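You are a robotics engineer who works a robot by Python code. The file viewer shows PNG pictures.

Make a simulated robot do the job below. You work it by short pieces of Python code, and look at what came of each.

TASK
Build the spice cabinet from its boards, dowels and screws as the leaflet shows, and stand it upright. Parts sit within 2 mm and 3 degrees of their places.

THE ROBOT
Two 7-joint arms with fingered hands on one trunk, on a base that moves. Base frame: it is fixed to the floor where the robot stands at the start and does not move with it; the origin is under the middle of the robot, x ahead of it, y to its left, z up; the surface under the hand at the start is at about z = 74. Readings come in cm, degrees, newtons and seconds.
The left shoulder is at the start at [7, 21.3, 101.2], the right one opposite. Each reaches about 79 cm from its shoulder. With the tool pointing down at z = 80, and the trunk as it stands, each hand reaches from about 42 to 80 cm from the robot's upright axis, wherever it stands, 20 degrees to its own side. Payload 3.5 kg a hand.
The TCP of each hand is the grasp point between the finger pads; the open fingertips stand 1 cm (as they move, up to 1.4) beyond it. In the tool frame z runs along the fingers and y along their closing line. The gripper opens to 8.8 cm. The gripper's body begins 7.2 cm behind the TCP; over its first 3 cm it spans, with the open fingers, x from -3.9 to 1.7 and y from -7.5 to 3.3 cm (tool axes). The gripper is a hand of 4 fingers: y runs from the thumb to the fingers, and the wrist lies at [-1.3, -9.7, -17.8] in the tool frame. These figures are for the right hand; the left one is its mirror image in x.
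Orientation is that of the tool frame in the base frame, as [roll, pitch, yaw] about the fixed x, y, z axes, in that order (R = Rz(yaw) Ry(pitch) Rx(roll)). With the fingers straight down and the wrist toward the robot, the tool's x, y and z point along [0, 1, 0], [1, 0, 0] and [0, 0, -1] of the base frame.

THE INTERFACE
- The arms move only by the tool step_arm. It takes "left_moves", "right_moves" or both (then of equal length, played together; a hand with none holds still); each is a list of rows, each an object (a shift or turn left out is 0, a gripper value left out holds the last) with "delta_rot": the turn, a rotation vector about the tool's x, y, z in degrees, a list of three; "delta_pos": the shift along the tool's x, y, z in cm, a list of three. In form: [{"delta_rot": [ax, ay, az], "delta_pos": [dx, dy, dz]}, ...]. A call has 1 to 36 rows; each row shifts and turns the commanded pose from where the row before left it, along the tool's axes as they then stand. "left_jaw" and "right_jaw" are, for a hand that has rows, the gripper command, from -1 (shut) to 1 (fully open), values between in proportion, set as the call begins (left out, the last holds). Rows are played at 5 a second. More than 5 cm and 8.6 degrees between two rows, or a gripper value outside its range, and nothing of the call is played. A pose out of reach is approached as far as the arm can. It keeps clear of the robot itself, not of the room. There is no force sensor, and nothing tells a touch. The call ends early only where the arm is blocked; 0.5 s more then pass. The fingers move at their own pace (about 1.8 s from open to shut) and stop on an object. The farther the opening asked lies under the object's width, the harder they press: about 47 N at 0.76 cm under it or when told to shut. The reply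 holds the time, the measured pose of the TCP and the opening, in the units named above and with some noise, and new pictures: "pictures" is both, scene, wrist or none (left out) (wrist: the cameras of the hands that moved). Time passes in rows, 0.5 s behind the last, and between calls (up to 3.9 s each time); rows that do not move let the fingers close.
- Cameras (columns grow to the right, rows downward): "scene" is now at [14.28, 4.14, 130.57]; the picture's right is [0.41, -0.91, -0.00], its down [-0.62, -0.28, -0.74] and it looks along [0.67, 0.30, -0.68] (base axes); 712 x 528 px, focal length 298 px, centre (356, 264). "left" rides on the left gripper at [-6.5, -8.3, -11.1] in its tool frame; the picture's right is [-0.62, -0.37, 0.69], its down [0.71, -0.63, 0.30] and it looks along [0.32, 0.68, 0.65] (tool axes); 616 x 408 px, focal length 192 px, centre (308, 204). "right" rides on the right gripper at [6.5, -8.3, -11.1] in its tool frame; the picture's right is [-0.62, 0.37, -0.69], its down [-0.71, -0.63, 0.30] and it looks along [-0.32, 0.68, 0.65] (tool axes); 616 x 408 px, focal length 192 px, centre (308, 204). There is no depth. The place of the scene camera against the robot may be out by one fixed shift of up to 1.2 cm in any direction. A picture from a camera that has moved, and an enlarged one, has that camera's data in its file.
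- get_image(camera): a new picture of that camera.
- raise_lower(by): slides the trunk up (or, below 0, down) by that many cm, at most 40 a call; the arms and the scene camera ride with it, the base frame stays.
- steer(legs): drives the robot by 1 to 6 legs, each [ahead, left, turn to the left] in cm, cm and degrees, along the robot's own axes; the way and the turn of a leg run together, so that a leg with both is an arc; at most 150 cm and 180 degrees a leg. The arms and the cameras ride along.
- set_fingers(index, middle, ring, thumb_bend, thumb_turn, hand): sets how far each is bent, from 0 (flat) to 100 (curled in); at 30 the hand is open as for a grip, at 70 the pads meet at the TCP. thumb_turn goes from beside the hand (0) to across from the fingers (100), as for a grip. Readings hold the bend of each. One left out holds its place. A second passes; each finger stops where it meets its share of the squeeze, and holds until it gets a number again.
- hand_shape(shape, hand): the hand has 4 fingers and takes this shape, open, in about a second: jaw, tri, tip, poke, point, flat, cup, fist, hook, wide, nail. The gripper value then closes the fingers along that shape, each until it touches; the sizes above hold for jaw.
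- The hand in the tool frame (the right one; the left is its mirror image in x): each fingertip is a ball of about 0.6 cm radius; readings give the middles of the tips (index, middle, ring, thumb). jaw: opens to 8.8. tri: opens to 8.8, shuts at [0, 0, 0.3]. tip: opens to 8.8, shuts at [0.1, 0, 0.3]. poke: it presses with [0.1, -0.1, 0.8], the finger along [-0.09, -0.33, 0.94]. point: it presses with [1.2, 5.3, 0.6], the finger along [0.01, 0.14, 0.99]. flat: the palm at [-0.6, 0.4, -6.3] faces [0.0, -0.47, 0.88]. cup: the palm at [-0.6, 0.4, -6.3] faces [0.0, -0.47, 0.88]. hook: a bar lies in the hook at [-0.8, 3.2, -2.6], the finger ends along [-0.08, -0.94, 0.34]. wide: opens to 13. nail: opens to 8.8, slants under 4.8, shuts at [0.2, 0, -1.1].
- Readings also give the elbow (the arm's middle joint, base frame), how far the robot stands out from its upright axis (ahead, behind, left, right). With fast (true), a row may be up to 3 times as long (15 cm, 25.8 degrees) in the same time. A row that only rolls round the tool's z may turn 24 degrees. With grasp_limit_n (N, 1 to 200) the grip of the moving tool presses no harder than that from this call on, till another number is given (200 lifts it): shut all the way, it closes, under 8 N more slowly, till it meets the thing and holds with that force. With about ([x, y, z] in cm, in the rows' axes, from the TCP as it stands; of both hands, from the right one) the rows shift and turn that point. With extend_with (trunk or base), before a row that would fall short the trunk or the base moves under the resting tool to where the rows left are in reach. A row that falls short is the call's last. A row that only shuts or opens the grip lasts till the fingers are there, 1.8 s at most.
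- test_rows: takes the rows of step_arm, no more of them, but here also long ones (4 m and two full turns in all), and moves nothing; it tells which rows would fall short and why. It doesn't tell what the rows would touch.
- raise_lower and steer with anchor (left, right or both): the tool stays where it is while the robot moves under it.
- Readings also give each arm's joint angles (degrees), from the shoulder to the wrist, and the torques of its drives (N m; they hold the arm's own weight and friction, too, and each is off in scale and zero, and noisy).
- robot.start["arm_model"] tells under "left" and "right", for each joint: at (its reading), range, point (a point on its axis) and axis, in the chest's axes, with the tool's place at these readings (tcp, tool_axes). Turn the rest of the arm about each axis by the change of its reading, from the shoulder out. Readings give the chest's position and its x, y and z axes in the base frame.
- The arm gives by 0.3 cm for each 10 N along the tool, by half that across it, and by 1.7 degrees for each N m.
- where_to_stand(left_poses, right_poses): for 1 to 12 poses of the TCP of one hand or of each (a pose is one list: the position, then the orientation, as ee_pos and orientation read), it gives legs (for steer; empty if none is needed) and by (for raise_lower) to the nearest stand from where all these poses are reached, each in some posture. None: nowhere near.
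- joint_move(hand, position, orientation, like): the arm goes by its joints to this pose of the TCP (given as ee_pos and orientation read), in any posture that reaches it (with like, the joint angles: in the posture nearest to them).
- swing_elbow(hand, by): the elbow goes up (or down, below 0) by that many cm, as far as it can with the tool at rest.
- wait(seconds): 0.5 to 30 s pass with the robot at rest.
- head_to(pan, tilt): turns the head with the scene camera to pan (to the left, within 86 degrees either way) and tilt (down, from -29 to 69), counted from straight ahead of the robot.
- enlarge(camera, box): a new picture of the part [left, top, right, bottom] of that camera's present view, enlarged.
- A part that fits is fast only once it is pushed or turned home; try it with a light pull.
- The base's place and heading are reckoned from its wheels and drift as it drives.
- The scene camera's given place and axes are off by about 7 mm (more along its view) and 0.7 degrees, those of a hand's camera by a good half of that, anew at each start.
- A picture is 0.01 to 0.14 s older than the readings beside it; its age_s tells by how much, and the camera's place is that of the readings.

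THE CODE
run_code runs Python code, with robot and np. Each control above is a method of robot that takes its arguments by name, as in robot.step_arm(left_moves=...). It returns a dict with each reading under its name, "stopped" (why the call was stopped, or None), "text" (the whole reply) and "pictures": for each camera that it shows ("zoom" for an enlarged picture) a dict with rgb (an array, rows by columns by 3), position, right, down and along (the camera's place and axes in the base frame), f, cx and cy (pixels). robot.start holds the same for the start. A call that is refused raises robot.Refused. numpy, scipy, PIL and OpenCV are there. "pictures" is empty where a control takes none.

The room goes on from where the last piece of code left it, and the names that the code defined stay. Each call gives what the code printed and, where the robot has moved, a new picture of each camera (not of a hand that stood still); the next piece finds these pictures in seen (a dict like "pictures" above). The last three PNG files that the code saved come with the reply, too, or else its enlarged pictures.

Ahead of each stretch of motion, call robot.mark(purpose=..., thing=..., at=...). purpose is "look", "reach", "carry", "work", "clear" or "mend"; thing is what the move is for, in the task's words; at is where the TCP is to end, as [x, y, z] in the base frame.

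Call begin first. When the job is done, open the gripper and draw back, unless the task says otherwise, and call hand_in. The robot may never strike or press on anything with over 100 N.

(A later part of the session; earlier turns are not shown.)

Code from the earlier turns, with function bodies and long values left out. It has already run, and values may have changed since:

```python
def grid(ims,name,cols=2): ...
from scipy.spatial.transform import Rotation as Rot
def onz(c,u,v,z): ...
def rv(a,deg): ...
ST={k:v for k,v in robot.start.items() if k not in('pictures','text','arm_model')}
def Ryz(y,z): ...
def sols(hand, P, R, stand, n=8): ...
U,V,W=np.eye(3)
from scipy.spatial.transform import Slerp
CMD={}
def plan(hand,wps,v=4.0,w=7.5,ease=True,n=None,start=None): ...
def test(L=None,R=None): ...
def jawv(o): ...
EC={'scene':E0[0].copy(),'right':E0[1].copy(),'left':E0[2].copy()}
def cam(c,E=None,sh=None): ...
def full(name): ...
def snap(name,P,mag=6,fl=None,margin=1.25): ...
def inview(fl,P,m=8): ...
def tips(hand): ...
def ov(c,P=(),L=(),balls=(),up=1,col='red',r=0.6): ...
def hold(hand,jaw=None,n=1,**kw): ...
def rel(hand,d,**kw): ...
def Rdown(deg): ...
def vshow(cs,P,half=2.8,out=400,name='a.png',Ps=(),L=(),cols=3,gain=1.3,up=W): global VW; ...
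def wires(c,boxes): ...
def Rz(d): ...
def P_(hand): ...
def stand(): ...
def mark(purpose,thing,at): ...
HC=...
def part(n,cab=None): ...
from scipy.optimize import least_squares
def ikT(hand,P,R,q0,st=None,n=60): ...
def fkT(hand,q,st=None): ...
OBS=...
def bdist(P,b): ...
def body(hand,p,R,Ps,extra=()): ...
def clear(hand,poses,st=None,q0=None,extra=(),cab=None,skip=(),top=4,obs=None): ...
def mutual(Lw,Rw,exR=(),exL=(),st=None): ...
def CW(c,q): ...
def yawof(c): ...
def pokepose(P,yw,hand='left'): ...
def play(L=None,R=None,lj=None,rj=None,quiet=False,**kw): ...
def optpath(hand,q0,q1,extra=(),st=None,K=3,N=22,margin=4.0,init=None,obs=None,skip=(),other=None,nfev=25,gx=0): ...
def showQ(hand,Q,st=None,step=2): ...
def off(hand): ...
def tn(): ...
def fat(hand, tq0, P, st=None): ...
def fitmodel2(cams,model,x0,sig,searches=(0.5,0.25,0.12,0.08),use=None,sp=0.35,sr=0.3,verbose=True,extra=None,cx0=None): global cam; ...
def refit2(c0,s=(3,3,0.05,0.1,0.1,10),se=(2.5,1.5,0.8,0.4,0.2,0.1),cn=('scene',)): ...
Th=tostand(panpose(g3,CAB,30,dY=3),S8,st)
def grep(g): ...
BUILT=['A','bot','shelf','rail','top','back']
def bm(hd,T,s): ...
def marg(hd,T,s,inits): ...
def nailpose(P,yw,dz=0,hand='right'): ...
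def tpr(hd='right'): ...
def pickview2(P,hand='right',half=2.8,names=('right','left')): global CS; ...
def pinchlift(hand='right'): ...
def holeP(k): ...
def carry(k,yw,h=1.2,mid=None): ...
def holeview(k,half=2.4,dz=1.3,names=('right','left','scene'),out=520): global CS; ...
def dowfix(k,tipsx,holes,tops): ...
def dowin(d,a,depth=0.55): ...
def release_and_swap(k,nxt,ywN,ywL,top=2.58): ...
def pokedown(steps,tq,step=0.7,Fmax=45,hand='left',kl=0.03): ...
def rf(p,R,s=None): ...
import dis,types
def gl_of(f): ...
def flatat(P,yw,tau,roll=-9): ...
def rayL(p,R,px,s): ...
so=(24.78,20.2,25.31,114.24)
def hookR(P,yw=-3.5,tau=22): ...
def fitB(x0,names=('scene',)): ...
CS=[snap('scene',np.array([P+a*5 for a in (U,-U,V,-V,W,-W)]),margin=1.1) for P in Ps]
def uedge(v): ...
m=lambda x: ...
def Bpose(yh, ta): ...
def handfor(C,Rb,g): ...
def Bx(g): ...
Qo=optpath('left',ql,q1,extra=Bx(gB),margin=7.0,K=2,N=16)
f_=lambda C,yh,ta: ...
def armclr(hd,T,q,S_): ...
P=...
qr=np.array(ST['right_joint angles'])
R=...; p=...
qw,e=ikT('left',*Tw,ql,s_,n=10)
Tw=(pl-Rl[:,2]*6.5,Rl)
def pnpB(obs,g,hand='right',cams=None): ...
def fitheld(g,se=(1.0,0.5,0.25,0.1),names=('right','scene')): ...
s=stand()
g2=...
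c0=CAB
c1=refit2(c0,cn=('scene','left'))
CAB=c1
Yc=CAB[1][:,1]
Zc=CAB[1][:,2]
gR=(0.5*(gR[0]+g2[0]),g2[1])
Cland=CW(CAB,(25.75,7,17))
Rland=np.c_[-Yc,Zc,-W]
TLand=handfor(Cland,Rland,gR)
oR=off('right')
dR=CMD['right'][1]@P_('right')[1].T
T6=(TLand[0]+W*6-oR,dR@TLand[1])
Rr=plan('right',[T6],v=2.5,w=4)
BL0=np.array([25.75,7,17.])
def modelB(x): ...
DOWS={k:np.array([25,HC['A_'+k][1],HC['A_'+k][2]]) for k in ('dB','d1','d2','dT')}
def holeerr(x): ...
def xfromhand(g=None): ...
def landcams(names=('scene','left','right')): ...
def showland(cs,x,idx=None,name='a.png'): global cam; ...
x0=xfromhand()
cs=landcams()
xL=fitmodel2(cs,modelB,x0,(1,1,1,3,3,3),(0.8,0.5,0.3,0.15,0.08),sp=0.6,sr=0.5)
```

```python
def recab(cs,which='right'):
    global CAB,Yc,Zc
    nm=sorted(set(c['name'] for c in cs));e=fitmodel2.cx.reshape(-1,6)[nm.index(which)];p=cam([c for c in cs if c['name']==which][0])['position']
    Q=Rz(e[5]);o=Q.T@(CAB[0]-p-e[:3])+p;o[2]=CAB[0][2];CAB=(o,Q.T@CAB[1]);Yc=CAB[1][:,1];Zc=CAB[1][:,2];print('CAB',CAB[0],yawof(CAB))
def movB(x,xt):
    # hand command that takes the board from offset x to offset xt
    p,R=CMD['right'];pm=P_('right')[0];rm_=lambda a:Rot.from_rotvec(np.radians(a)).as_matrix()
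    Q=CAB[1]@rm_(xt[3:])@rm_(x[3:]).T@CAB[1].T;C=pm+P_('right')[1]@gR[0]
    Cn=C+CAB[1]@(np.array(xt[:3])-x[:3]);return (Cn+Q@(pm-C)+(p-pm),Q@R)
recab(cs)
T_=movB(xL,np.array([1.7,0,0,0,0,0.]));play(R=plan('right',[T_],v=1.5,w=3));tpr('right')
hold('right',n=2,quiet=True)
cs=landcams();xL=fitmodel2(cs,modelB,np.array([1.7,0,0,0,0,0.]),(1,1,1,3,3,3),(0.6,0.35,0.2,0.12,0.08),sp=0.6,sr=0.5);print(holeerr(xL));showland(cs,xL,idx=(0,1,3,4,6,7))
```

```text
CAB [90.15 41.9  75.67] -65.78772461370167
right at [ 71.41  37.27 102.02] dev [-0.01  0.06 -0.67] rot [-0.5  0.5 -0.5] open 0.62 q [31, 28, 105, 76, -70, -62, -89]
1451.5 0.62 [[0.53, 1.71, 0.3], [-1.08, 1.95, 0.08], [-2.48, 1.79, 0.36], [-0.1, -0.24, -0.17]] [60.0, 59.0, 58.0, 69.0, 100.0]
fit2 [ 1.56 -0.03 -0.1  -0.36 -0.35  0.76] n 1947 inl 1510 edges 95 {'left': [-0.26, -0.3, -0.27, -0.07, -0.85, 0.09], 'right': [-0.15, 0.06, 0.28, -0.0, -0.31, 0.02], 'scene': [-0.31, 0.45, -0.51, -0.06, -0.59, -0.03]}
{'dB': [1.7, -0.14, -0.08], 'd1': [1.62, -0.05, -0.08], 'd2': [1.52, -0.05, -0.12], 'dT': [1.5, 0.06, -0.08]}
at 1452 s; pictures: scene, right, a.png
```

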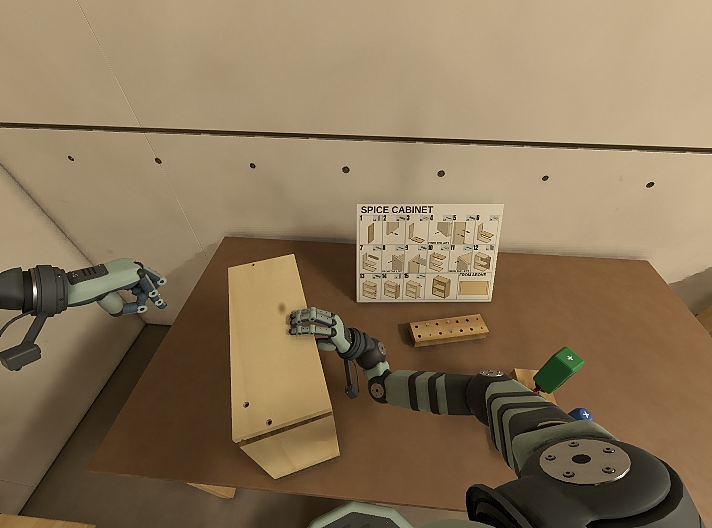

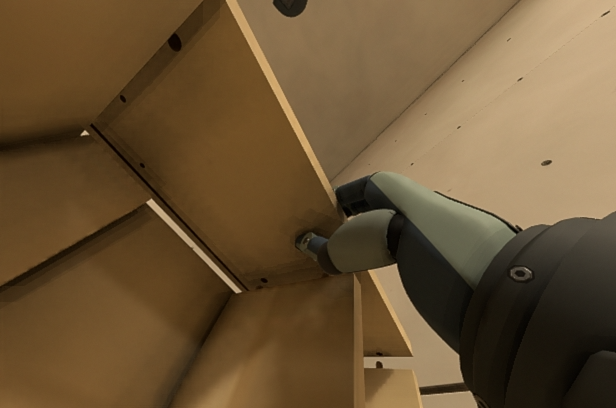

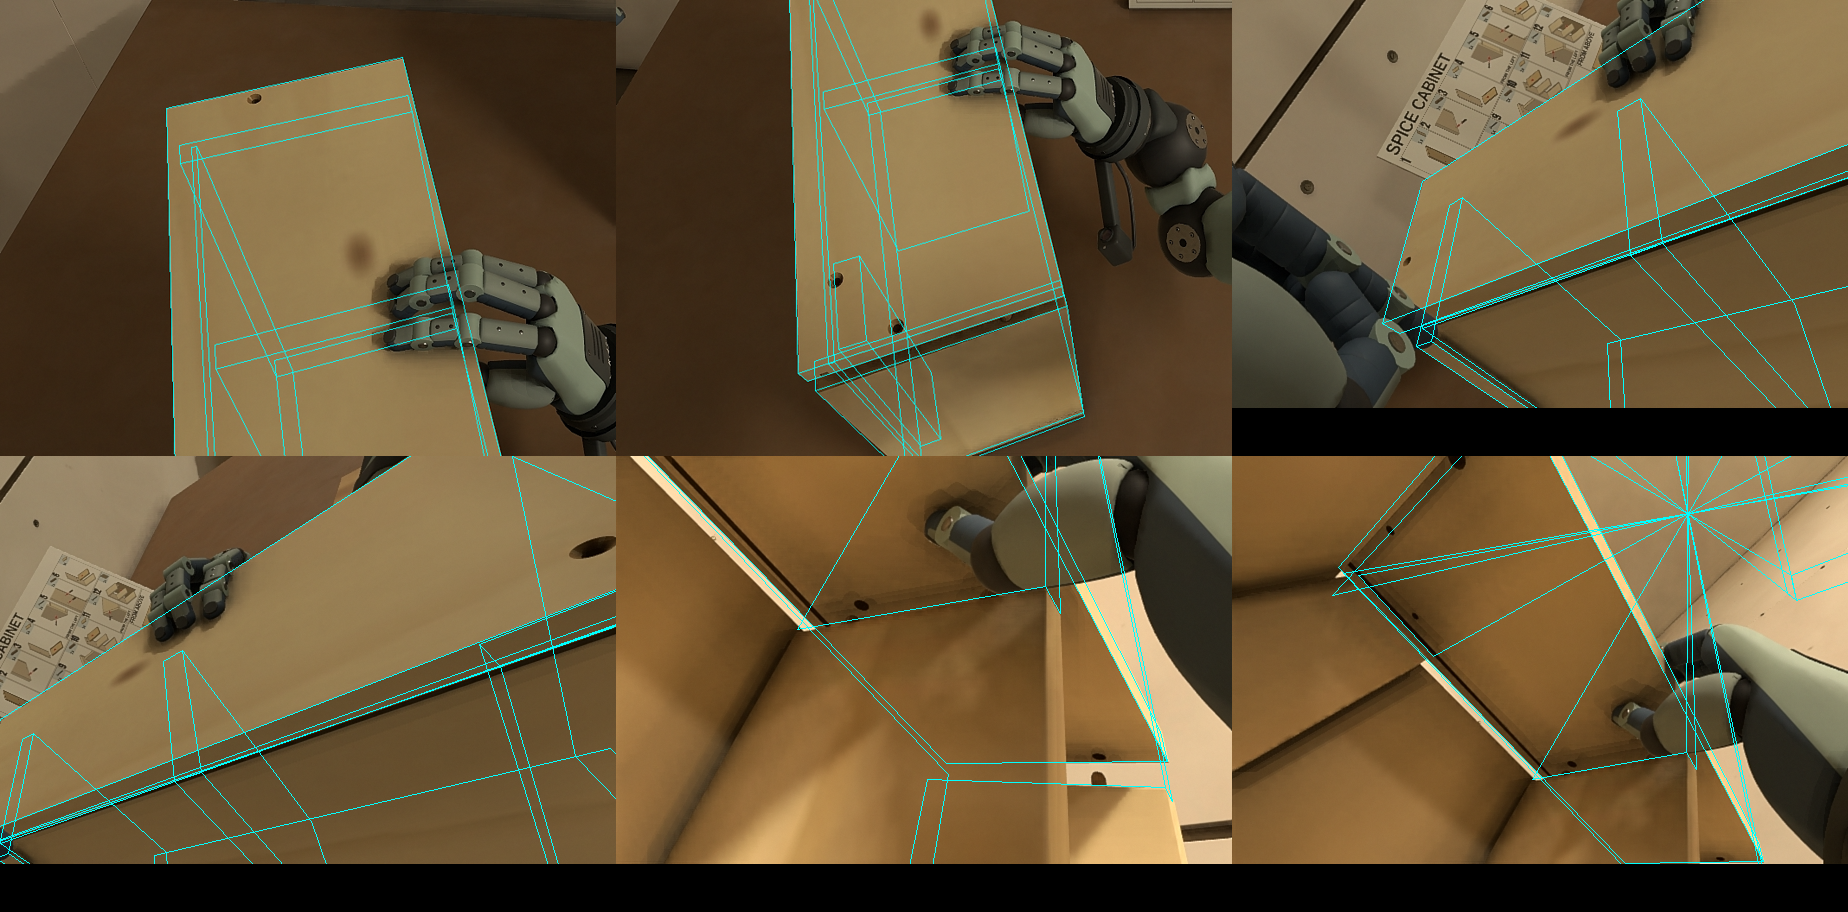

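```python
def spots(h=1.2,half=2.0,gain=1.9):
    global CS
    Lst=[('right',DOWS['dB']),('right',DOWS['d2']),('right',DOWS['dT']),('scene',DOWS['dT']),('scene',np.array([25,0.5,34.])),('scene',np.array([25,13.3,34.]))]
    Ps=[CW(CAB,q)+W*h for n,q in Lst]
    CS=[snap(n,np.array([P+a*half for a in (U,-U,V,-V,W,-W)]),margin=1.2) for (n,q),P in zip(Lst,Ps)];vshow(CS,Ps,half=half,out=500,gain=gain)
spots()
```

```text
at 1452 s; pictures: a.png
```

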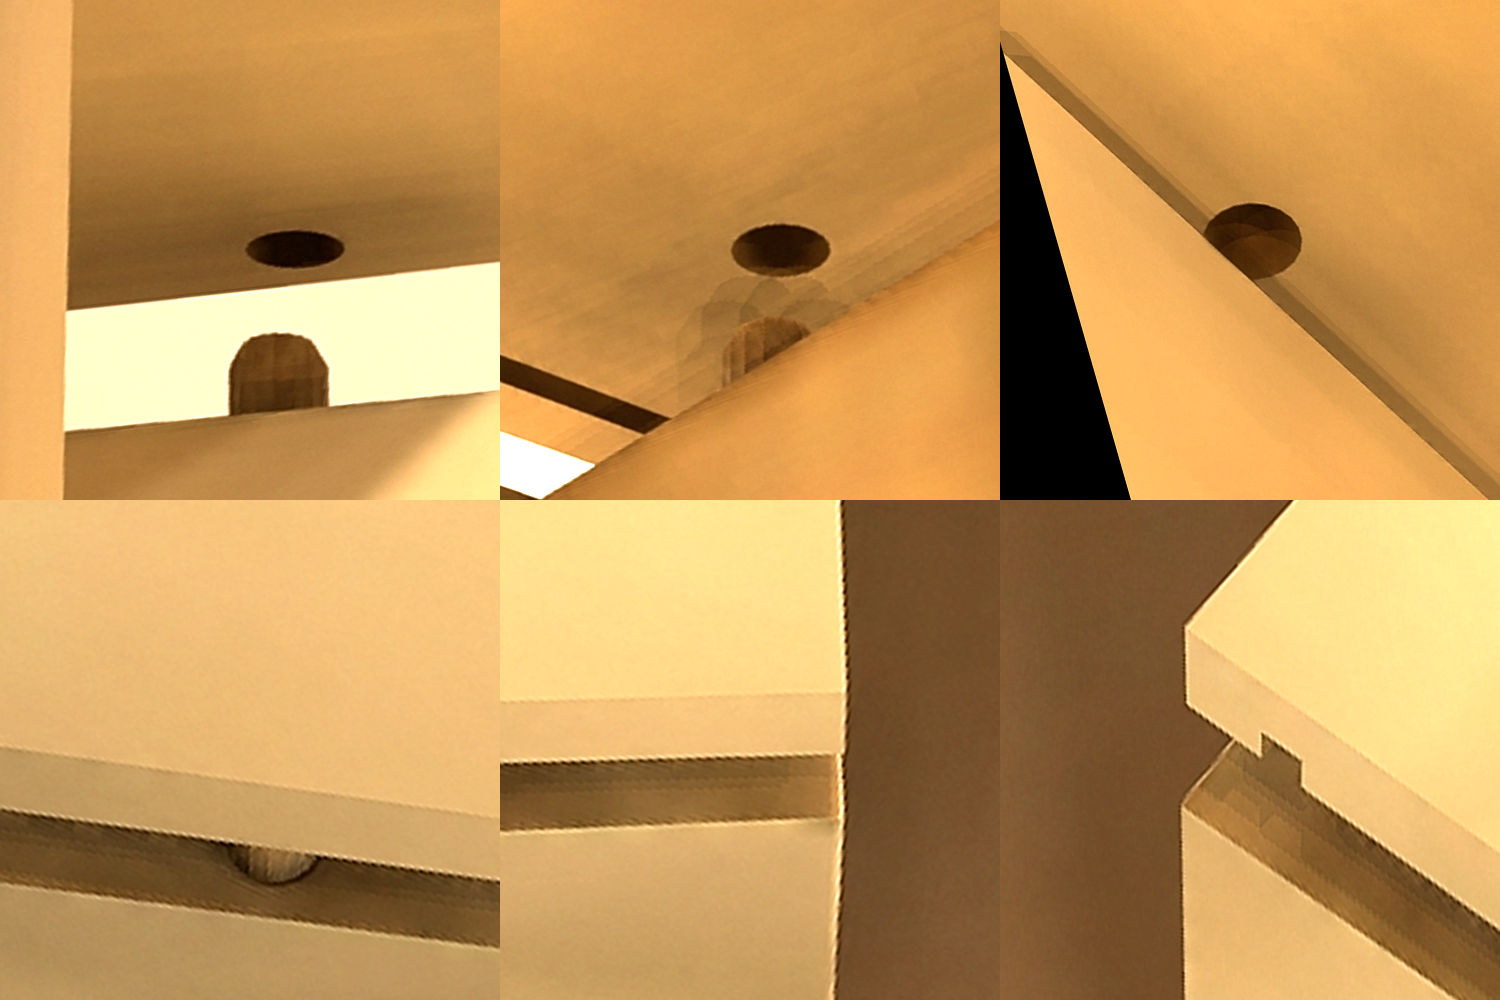

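```python
xc=np.array([1.56,-0.07,-0.06,-0.2,-0.35,0.76])
tq=np.array(ST['right_joint torques'])
T_=movB(xc,np.array([1.0,0,0,0,0,0.]));play(R=[T_,T_]);spots(h=0.8,half=1.6)
```

```text
right at [ 71.27  37.29 101.62] dev [-0.07  0.03 -0.48] rot [-0.3  0.7 -0.8] open 0.62 q [29, 26, 106, 73, -70, -64, -87]
at 1453 s; pictures: scene, right, a.png
```

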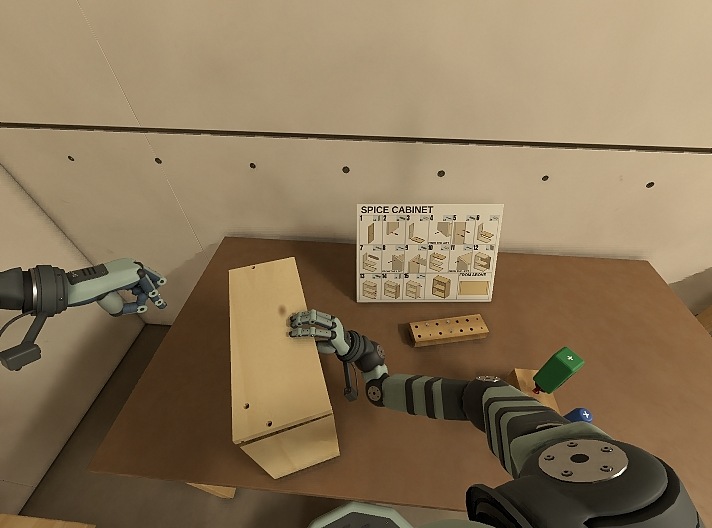

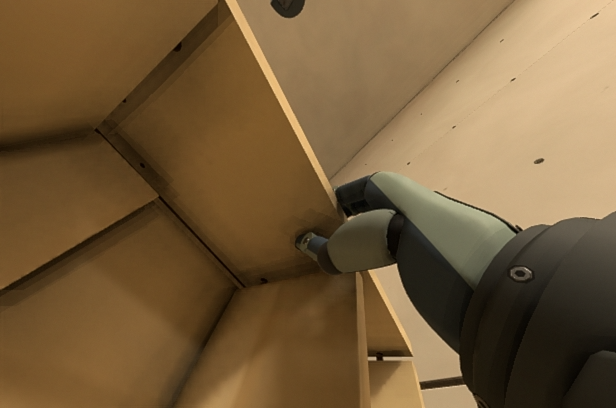

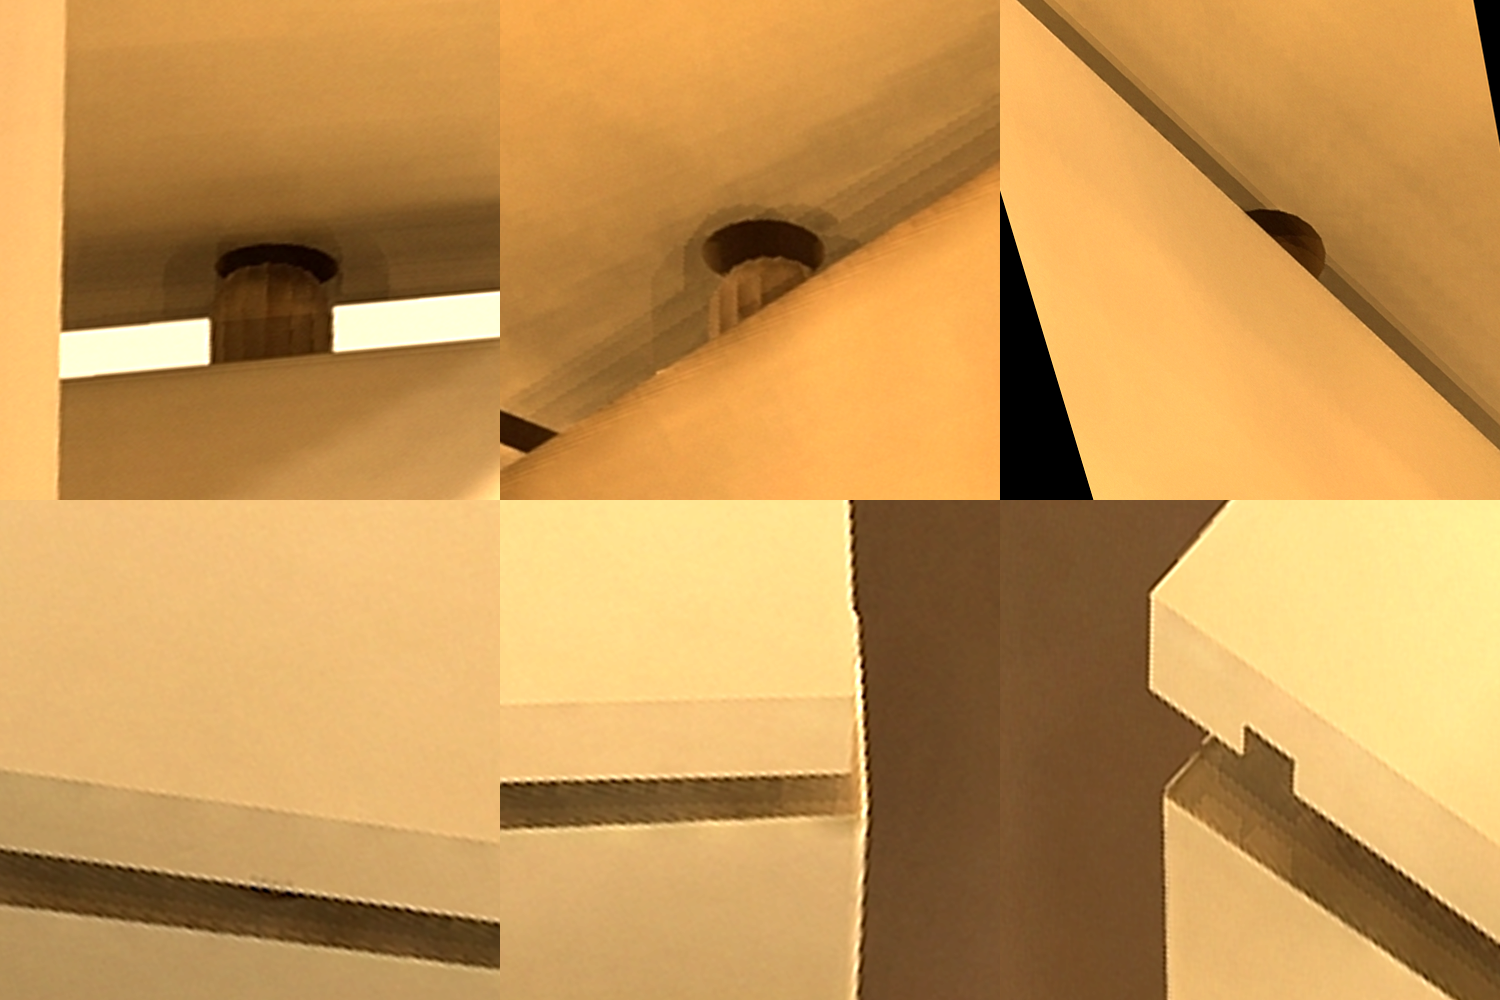

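```python
mark('work','right side',P_('right')[0]-W*0.6)
T_=movB(np.array([1.0,0.035,0.04,-0.15,0,0]),np.array([0.25,0,0,0,0,0.]));play(R=[T_]);print(fat('right',tq,P_('right')[0])[0])
for i in range(3):
    F=fat('right',tq,P_('right')[0])[0]
    if F[2]>8: break
    rel('right',-W*0.35,n=1,quiet=True);print(fat('right',tq,P_('right')[0])[0],P_('right')[0])
tpr('right');spots(h=0.5,half=1.6)
```

```text
right at [ 71.22  37.12 101.03] dev [-0.18 -0.13 -0.32] rot [-0.1  0.7 -0.3] open 0.62 q [28, 24, 109, 70, -70, -66, -85]
[ 0.07 -1.54  8.14]
1453.3 0.62 [[0.52, 1.8, 0.3], [-1.13, 1.94, 0.13], [-2.48, 1.79, 0.36], [-0.1, -0.24, -0.17]] [59.0, 59.0, 57.0, 69.0, 100.0]
at 1453 s; pictures: scene, right, a.png
```

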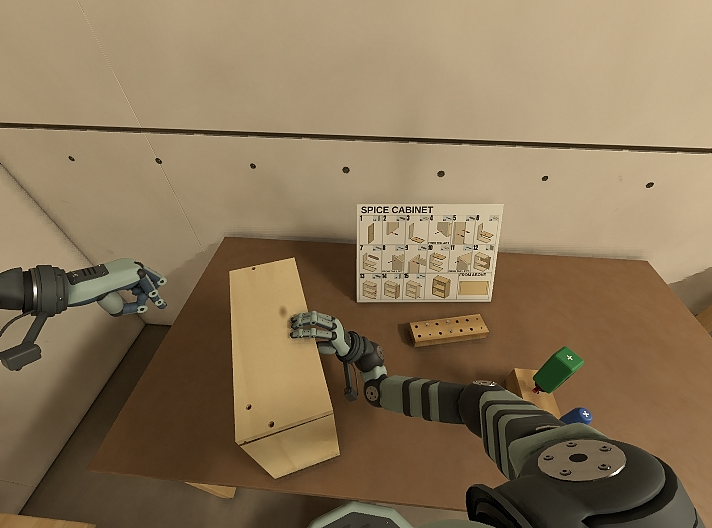

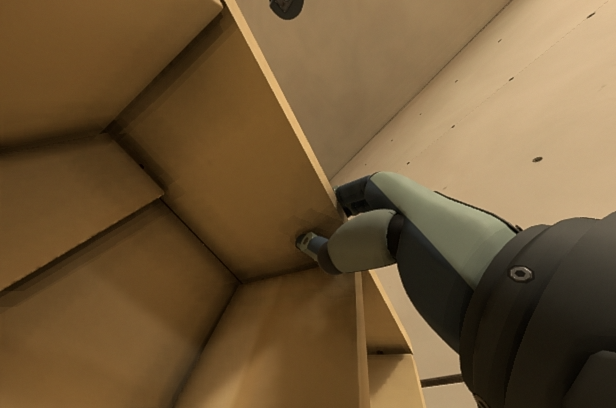

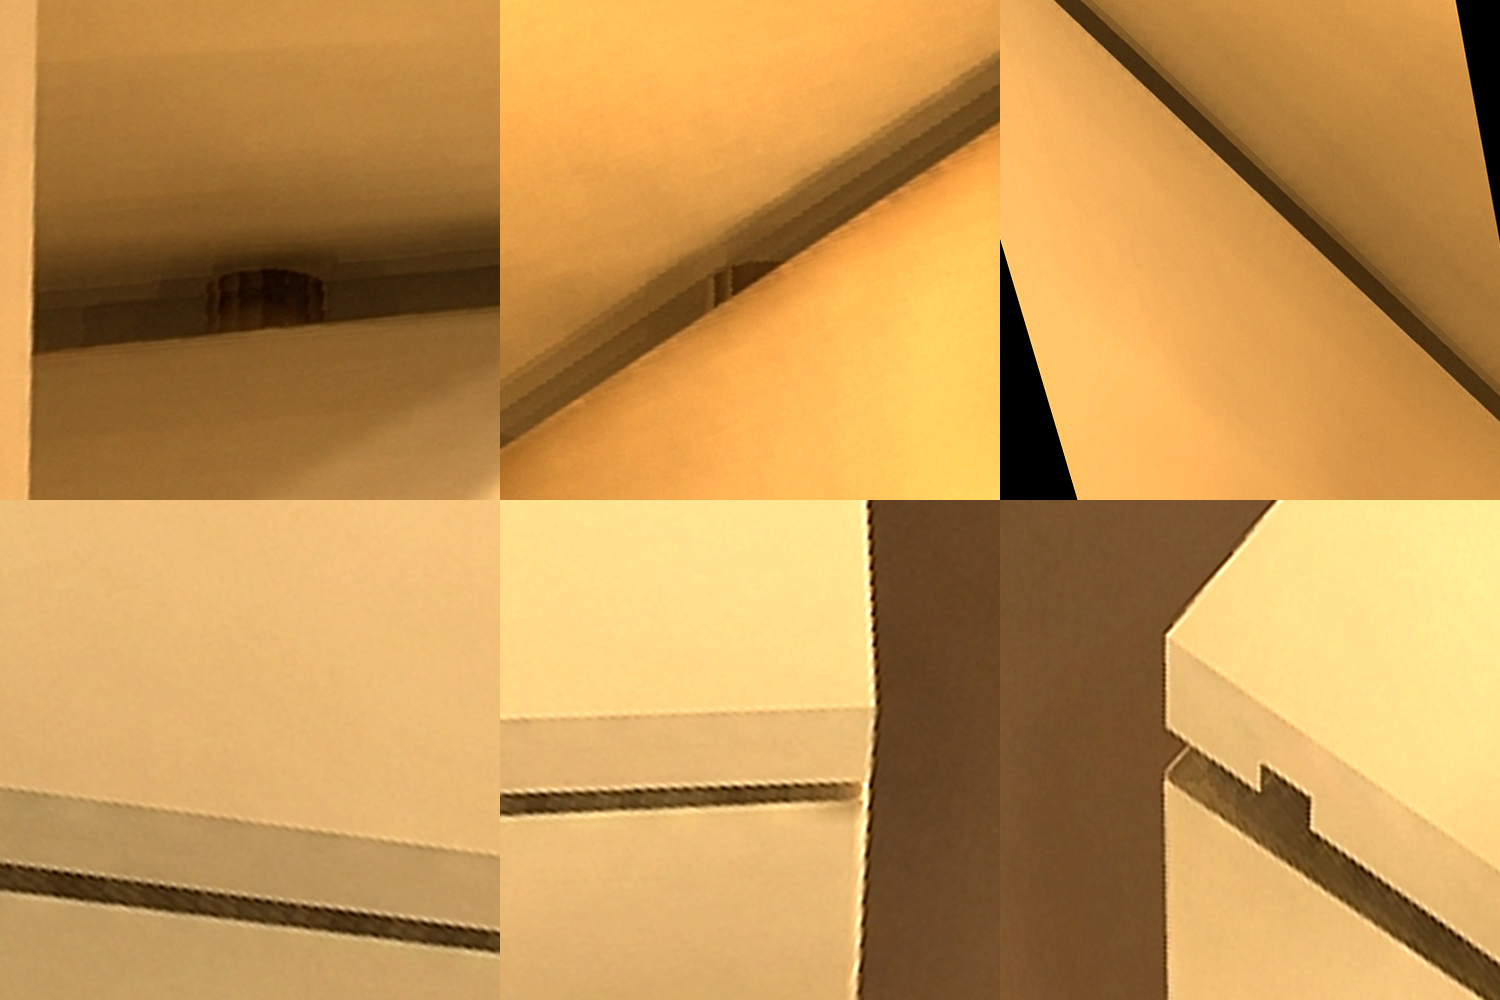

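```python
BT0=np.array([-0.8,0.1,18.3])
def dpose(P,yw): R=Rdown(yw);return (np.array(P,float)-R@BT0,R)
SH={k:CW(CAB,(26.5,HC['A_'+k][1],HC['A_'+k][2])) for k in ('sB','sT','sR')};print(SH)
IR=[[140,50,55,100,60,-10,-40],[150,20,60,90,60,-40,0],[110,60,20,90,20,10,-20],[160,30,20,60,20,-60,-20]]
def bestyaw(P,S_,yws):
    r=[(marg('right',dpose(P,yw),S_,IR)[0],yw) for yw in yws];return max(r)
for S_ in [(31,19.7,28.3,127),(30,8,28,127),(30,0,30,127),(32,5,15,127)]:
    print(S_,'drv',marg('right',(np.array([75,-14,92.7]),Rdown(41)),S_,IR)[0],'pick',bestyaw((93.5,3,78.4),S_,(-20,0,20,40)),[(k,bestyaw(SH[k]+W*3.6,S_,(40,70,100,130,160))) for k in SH])
```

```text
{'sB': array([ 85.78,  49.79, 102.17]), 'sT': array([ 56.14,  36.46, 102.17]), 'sR': array([ 58.04,  40.53, 102.17])}
(31, 19.7, 28.3, 127) drv 21 pick (44, 40) [('sB', (27, 70)), ('sT', (33, 160)), ('sR', (37, 160))]
(30, 8, 28, 127) drv 17 pick (45, 40) [('sB', (-99, 160)), ('sT', (33, 100)), ('sR', (26, 100))]
(30, 0, 30, 127) drv 10 pick (47, 40) [('sB', (-99, 160)), ('sT', (20, 100)), ('sR', (13, 100))]
(32, 5, 15, 127) drv 15 pick (53, 40) [('sB', (-99, 160)), ('sT', (13, 100)), ('sR', (5, 100))]
at 1453 s; pictures: none, as the robot has not moved
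```

```python
s=stand();c=cam(full('scene'))
P=np.array([75,-14,96.5]);CS=[snap('scene',np.array([P+a*6 for a in (U,-U,V,-V,W,-W)]))];vshow(CS,P,half=6,out=500)
p,R=CMD['right'];Tw=(p-Yc*8.5+W*0.6,R);qr=np.array(ST['right_joint angles']);qw,e=ikT('right',*Tw,qr,s,n=8);print(qw.round(),e);clear('right',[Tw],q0=qr,skip=('shelf',))
Th=(np.array([75,-14,103.]),Rdown(41));so=sols('right',*Th,s);print(so)
BUILT.append('B') if 'B' not in BUILT else None
Qo=optpath('right',qw,so[0][1],K=3,N=22,margin=6);showQ('right',Qo,step=2)
```

```text
Traceback (most recent call last):
  File "code829", line 1, in <module>
    s=stand();c=cam(full('scene'))
                ~~~^^^^^^^^^^^^^^^
  File "code14", line 11, in cam
    if c['name']=='scene': p=p+rv(W,c['hd']+1e-9)@sh
                               ~~~~~~~~~~~~~~~~~~^~~
ValueError: matmul: Input operand 1 does not have enough dimensions (has 0, gufunc core with signature (n?,k),(k,m?)->(n?,m?) requires 1)
at 1453 s; pictures: none, as the robot has not moved
```

```python
SHOLE=SH
c=cs[0];e=fitmodel2.cx.reshape(-1,6)[2];p0=fitmodel2.K[0]['position']-e[:3]
SH=rv(W,c['hd']+1e-9).T@(p0-c['p']-c['M']@EC['scene'][:3]);print(SH)
c=cs[1];print(rv(W,c['hd']+1e-9).T@(fitmodel2.K[1]['position']-e[:3]-c['p']-c['M']@EC['scene'][:3]))
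USED=set().union(*[gl_of(f) for f in list(globals().values()) if isinstance(f,types.FunctionType)]);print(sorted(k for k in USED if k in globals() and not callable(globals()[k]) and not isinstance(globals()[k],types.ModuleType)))
```

```text
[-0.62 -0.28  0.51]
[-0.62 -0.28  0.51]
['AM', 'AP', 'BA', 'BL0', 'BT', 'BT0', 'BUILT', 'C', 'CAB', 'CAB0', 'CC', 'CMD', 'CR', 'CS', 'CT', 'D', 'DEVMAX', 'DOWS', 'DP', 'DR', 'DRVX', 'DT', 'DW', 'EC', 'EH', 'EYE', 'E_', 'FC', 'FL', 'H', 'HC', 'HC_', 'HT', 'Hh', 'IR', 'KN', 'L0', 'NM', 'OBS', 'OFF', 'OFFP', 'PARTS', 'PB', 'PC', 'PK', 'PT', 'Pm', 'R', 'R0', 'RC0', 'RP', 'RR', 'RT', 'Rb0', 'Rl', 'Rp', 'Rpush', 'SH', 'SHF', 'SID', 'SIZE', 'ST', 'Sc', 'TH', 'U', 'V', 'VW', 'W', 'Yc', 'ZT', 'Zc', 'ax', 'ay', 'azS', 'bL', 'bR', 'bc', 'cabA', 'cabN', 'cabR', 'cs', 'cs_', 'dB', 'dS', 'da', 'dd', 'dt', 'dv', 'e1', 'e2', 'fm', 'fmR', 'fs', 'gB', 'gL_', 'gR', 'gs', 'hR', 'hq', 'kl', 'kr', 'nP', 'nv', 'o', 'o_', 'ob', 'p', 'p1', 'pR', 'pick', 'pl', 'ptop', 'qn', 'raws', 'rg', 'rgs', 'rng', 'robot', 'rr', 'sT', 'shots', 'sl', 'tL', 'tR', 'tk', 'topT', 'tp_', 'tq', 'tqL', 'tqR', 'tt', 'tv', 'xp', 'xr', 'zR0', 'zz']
at 1453 s; pictures: none, as the robot has not moved
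```

```python
s=stand()
P=np.array([75,-14,96.5]);CS=[snap('scene',np.array([P+a*7 for a in (U,-U,V,-V,W,-W)]))];vshow(CS,P,half=7,out=600)
p,R=CMD['right'];Tw=(p-Yc*8.5+W*0.6,R);qr=np.array(ST['right_joint angles']);qw,e=ikT('right',*Tw,qr,s,n=8);print(qw.round(),e);clear('right',[Tw],q0=qr,skip=('shelf',))
Th=(np.array([75,-14,103.]),Rdown(41));so=sols('right',*Th,s);print(so)
if 'B' not in BUILT: BUILT.append('B')
Qo=optpath('right',qw,so[0][1],K=3,N=22,margin=6);showQ('right',Qo,step=2)
```

```text
[ 21.  31. 125.  74. -69. -75. -75.] 0.0003857068840326177
right ikerr 0.0 [(3.8, 'blue', 'elbow', 0), (6.1, 'drv', 'elbow', 0), (7.7, 'rack', 'wrist', 0), (8.8, 'table', 'wrist', 0)] q [20, 32, 126, 75, -66, -75, -77]
[(14, array([154.,  32., -92., 120., -70., -21., -74.]), array([ 65.,  -7., 142.])), (13, array([  80.,  134.,  106.,  121.,   58.,  -24., -104.]), array([ 42., -25., 124.])), (1, array([ 28., 146., 101., 123.,  -3., -30., -90.]), array([ 47., -17., 141.]))]
cost 17.4 [[43, 37, 101, 56, -70, -57, -60], [85, 59, 30, 83, -70, -28, -66], [145, 53, -47, 106, -68, -24, -67]]
[ 75.  29. 102.] x [-0.97 -0.24 -0.03] z [-0.24  0.93  0.27] el [63. -2. 96.] [21, 31, 125, 74, -69, -75, -75]
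[ 80.  31. 101.] x [-0.97 -0.23  0.08] z [-0.21  0.97  0.14] el [66. -1. 98.] [28, 32, 120, 63, -69, -70, -68]
[ 85.  31. 101.] x [-0.97 -0.19  0.14] z [-0.19  0.98  0.02] el [ 69.  -0. 100.] [37, 34, 111, 56, -70, -63, -62]
[ 87.  31. 101.] x [-0.97 -0.17  0.17] z [-0.19  0.97 -0.12] el [ 72.  -2. 104.] [48, 40, 94, 57, -70, -53, -60]
[ 87.  29. 100.] x [-0.97 -0.1   0.22] z [-0.17  0.94 -0.3 ] el [ 73.  -5. 109.] [61, 50, 68, 67, -70, -41, -62]
[86. 24. 97.] x [-0.95  0.04  0.3 ] z [-0.12  0.87 -0.49] el [ 73.  -9. 115.] [80, 58, 38, 80, -70, -30, -65]
[85. 18. 96.] x [-0.93  0.17  0.34] z [-0.09  0.77 -0.63] el [ 73. -11. 121.] [104, 61, 6, 91, -69, -24, -67]
[85. 12. 97.] x [-0.91  0.28  0.32] z [-0.06  0.65 -0.75] el [ 71. -12. 127.] [128, 58, -24, 100, -68, -23, -67]
[83.  4. 99.] x [-0.86  0.42  0.27] z [-0.02  0.51 -0.86] el [ 68. -12. 133.] [147, 52, -49, 107, -68, -24, -67]
[ 81.  -3. 100.] x [-0.79  0.58  0.2 ] z [ 0.    0.34 -0.94] el [ 66. -11. 137.] [154, 45, -69, 112, -68, -23, -69]
[ 77. -10. 101.] x [-0.7   0.71  0.09] z [-0.    0.12 -0.99] el [ 65.  -9. 140.] [155, 36, -85, 117, -69, -22, -72]
at 1453 s; pictures: a.png
```

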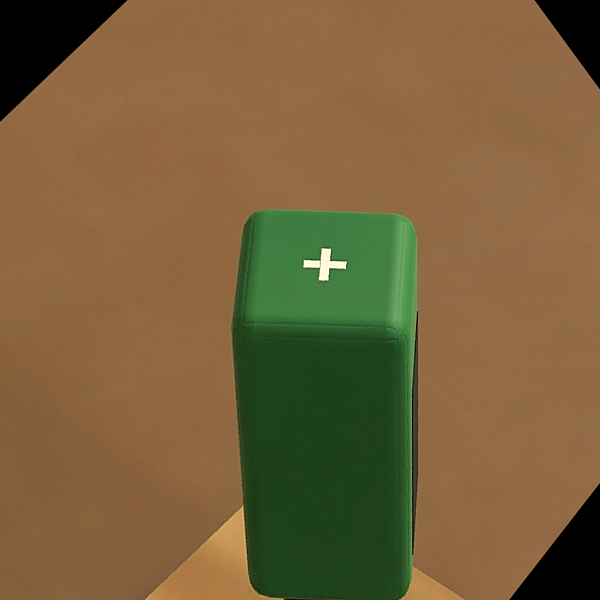

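```python
p,R=CMD['right'];p=p+W*0.45
Rv_=Ryz([0.25,0.42,0.87],[-0.15,0.9,-0.4]);TV=(np.array([84,21,101.]),Rv_)
Rr=plan('right',[(p-Yc*5.5,R),(p-Yc*8.5+np.array([3,0,1]),Slerp([0,1],Rot.from_matrix([R,Rv_]))(0.3).as_matrix()),TV],v=2.8,w=6);print(len(Rr));clear('right',Rr[2:],skip=('B',))
Pc_=CW(CAB,(27.0,5.2,16.4));TL=pokepose(Pc_+W*0.7,-50);oL=off('left')
L=[CMD['left']]*4+plan('left',[(TL[0]-oL+W*3,TL[1]),(TL[0]-oL,TL[1])],v=3.2,w=6);n=max(len(L),len(Rr));Lp=L+[L[-1]]*(n-len(L));Rp_=Rr+[Rr[-1]]*(n-len(Rr));mutual(Lp,Rp_)
if test(Lp,Rp_):
    mark('clear','right side',TV[0])
    play(R=[(p,R)]*4,rj=jawv(4.2),quiet=True);tpr('right');spots(h=0.5,half=1.6)
```

```text
11
right ikerr 0.0 [(1.4, 'drv', 'elbow', 2), (2.6, 'blue', 'elbow', 1), (3.2, 'shelf', 'tcp', 0), (9.0, 'rack', 'wrist', 1)] q [54, 74, 84, 93, -46, -45, -78]
mutual (19.1, 'tcp', 'tcp', 7)
test: every row is in reach
1454.6 4.58 [[0.52, 2.96, 0.34], [-0.97, 3.36, 0.29], [-2.39, 2.8, -0.05], [-0.04, -2.74, 0.2]] [48.0, 44.0, 50.0, 54.0, 100.0]
at 1455 s; pictures: scene, right, a.png
```

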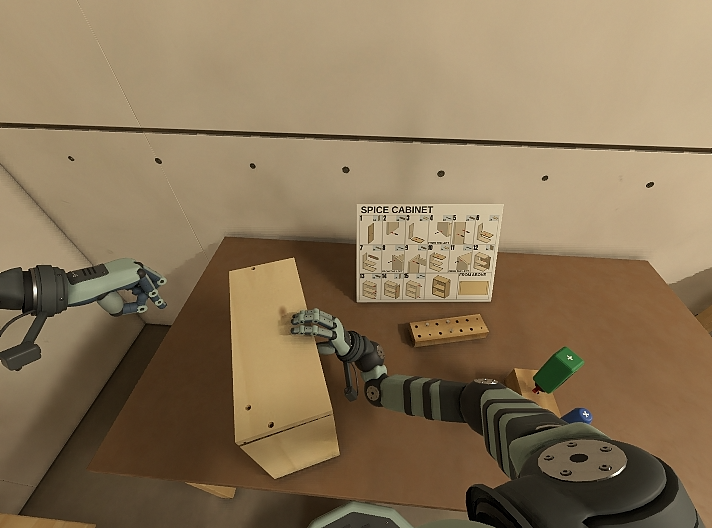

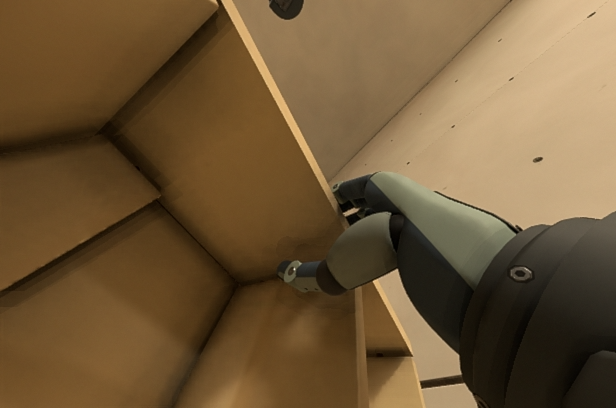

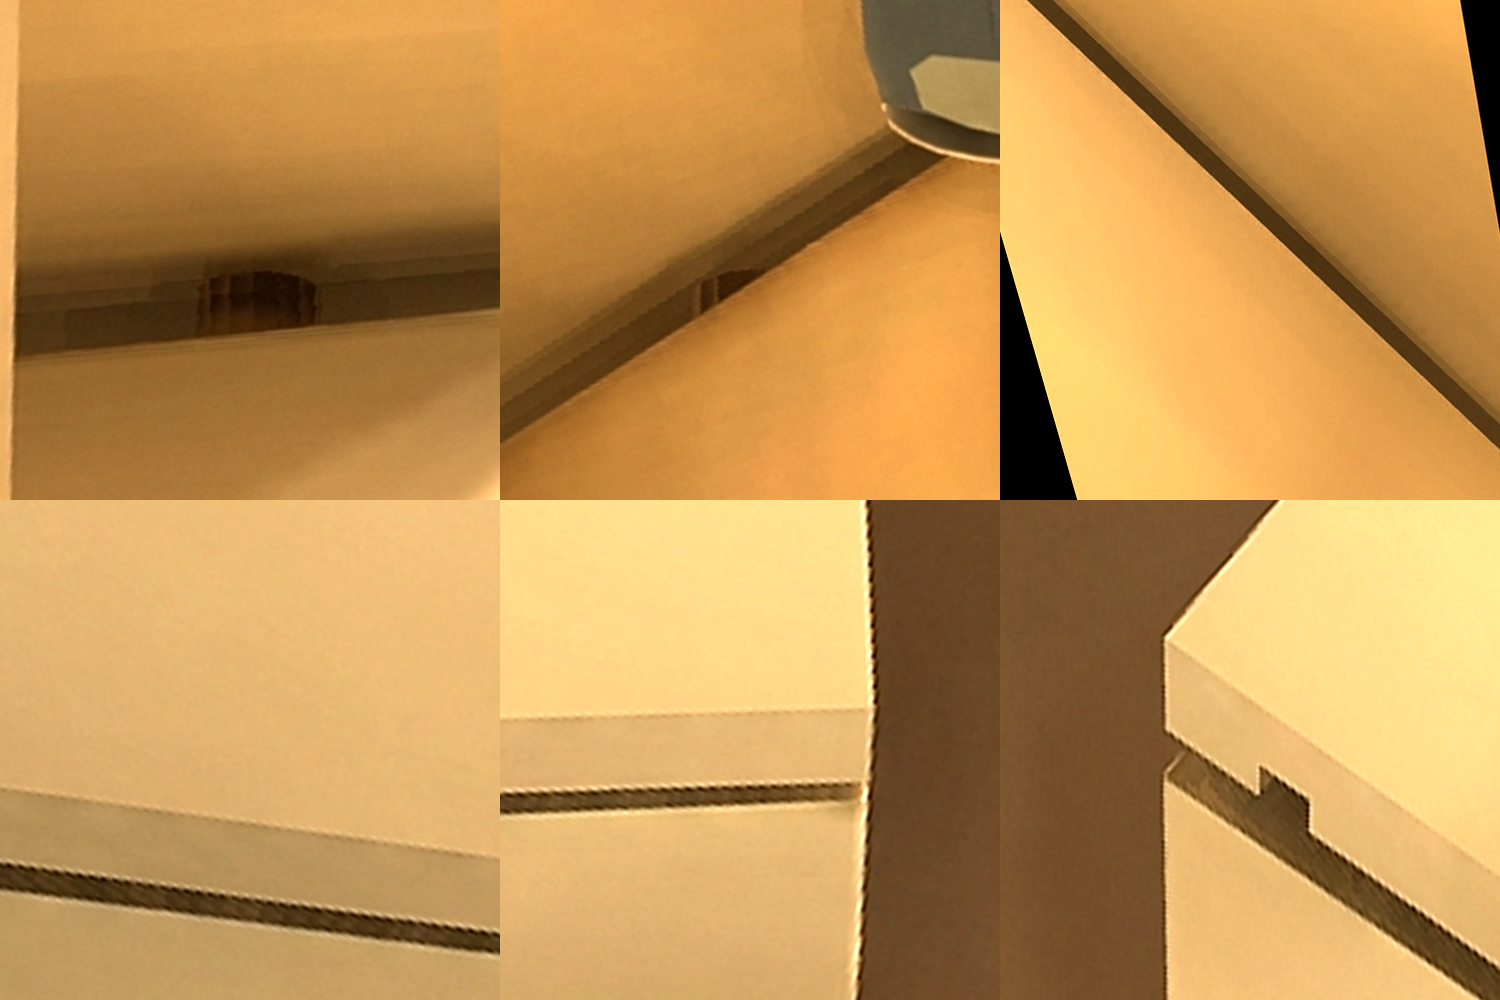

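```python
c=cam(full('scene'));gtop=onz(c,570,357,96.6);btop=onz(c,584,411,94.0);print(gtop,btop)
OBS['drv']=(gtop-np.array([2.9,2.9,15.6]),np.eye(3),np.array([5.8,5.8,15.8]));OBS['blue']=(btop-np.array([2,2,13.]),np.eye(3),np.array([4,4,13.]))
def ik5(T,q0,q5=-70):
    def r(x):
        q=np.r_[x[:4],q5,x[4:]];p,R,J=fkT('right',q);return np.r_[p-T[0],20*Rot.from_matrix(R@T[1].T).as_rotvec()]
    x=least_squares(r,np.r_[q0[:4],q0[5:]]).x;return np.r_[x[:4],q5,x[4:]]
def elb(ps):
    q=np.array(ST['right_joint angles']);out=[]
    for T in ps:
        q=ik5(T,q);J=fkT('right',q)[2];P,r,n=body('right',*T,J);out.append((J[3].round().tolist(),min((bdist(P,OBS[k])-r).min() for k in ('drv','blue')).round(1)))
    return out
p,R=CMD['right'];Rv_=Ryz([0.15,0.5,0.85],[-0.15,0.85,-0.5]);TV=(np.array([87,27,102.]),Rv_);sl_=Slerp([0,1],Rot.from_matrix([R,Rv_]))
Rr=plan('right',[(p-Yc*5.6+W*0.3,R),(p-Yc*7+np.array([4.5,1.5,1.5]),sl_(0.35).as_matrix()),TV],v=2.8,w=6);print(elb([CMD['right']]+Rr));clear('right',Rr[2:],extra=[([0,-3,0.6],0.8,'th'),([-1,3.2,0.6],2,'f')])
```

```text
[ 75.36 -15.27  96.6 ] [ 66.46 -15.64  94.  ]
[([65.0, 2.0, 96.0], np.float64(9.5)), ([65.0, 1.0, 97.0], np.float64(8.0)), ([64.0, -1.0, 97.0], np.float64(6.3)), ([65.0, -2.0, 98.0], np.float64(5.6)), ([68.0, -4.0, 100.0], np.float64(4.0)), ([70.0, -5.0, 103.0], np.float64(3.8)), ([72.0, -5.0, 106.0], np.float64(5.1)), ([73.0, -6.0, 109.0], np.float64(7.1)), ([74.0, -6.0, 111.0], np.float64(9.4)), ([74.0, -7.0, 114.0], np.float64(11.7)), ([75.0, -7.0, 117.0], np.float64(13.1)), ([75.0, -7.0, 118.0], np.float64(14.1)), ([75.0, -7.0, 119.0], np.float64(14.5))]
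right ikerr 0.0 [(0.9, 'B', 'th', 0), (1.5, 'shelf', 'th', 0), (2.8, 'drv', 'elbow', 2), (4.4, 'blue', 'elbow', 1)] q [70, 66, 75, 88, -35, -42, -82]
at 1455 s; pictures: none, as the robot has not moved
```

```python
n=max(len(L),len(Rr));Lp=L+[L[-1]]*(n-len(L));Rp_=Rr+[Rr[-1]]*(n-len(Rr));mutual(Lp,Rp_)
if test(Lp,Rp_):
    mark('clear','right side',TV[0]);play(L=Lp,R=Rp_);print(tips('left')[0],Pc_)
    def gaps(half=1.3,gain=1.6):
        global CS
        Lst=[('right',(25,0,0.75)),('right',(25,0.4,15.77)),('right',(25,0,33.25)),('scene',(25,1,34.)),('scene',(25,13,34.)),('left',(25,14,0.75))]
        Ps=[CW(CAB,q)+W*0.3 for n,q in Lst];ok=[inview(full(n),P,0) for (n,q),P in zip(Lst,Ps)];print(ok)
        CS=[snap(n,np.array([P+a*half for a in (U,-U,V,-V,W,-W)]),margin=1.2) for (n,q),P,k in zip(Lst,Ps,ok) if k];vshow(CS,[P for P,k in zip(Ps,ok) if k],half=half,out=480,gain=gain)
    gaps(half=2)
```

```text
mutual (13.8, 'tcp', 'tcp', 8)
test: every row is in reach
left at [ 73.25  40.1  104.19] dev [-0.66 -0.03  0.34] rot [ 0.2 -0.2  0.2] open 0.0 q [134, -4, 0, 102, -59, -8, -51]
right at [ 86.89  26.87 101.27] dev [-0.11 -0.13 -0.73] rot [ 0.1  0.5 -0.3] open 4.21 q [61, 66, 88, 89, -27, -43, -87]
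[ 72.77  40.09 104.03] [ 73.06  39.91 102.67]
[np.True_, np.True_, np.False_, np.True_, np.True_, np.True_]
at 1458 s; pictures: scene, right, left, a.png
```

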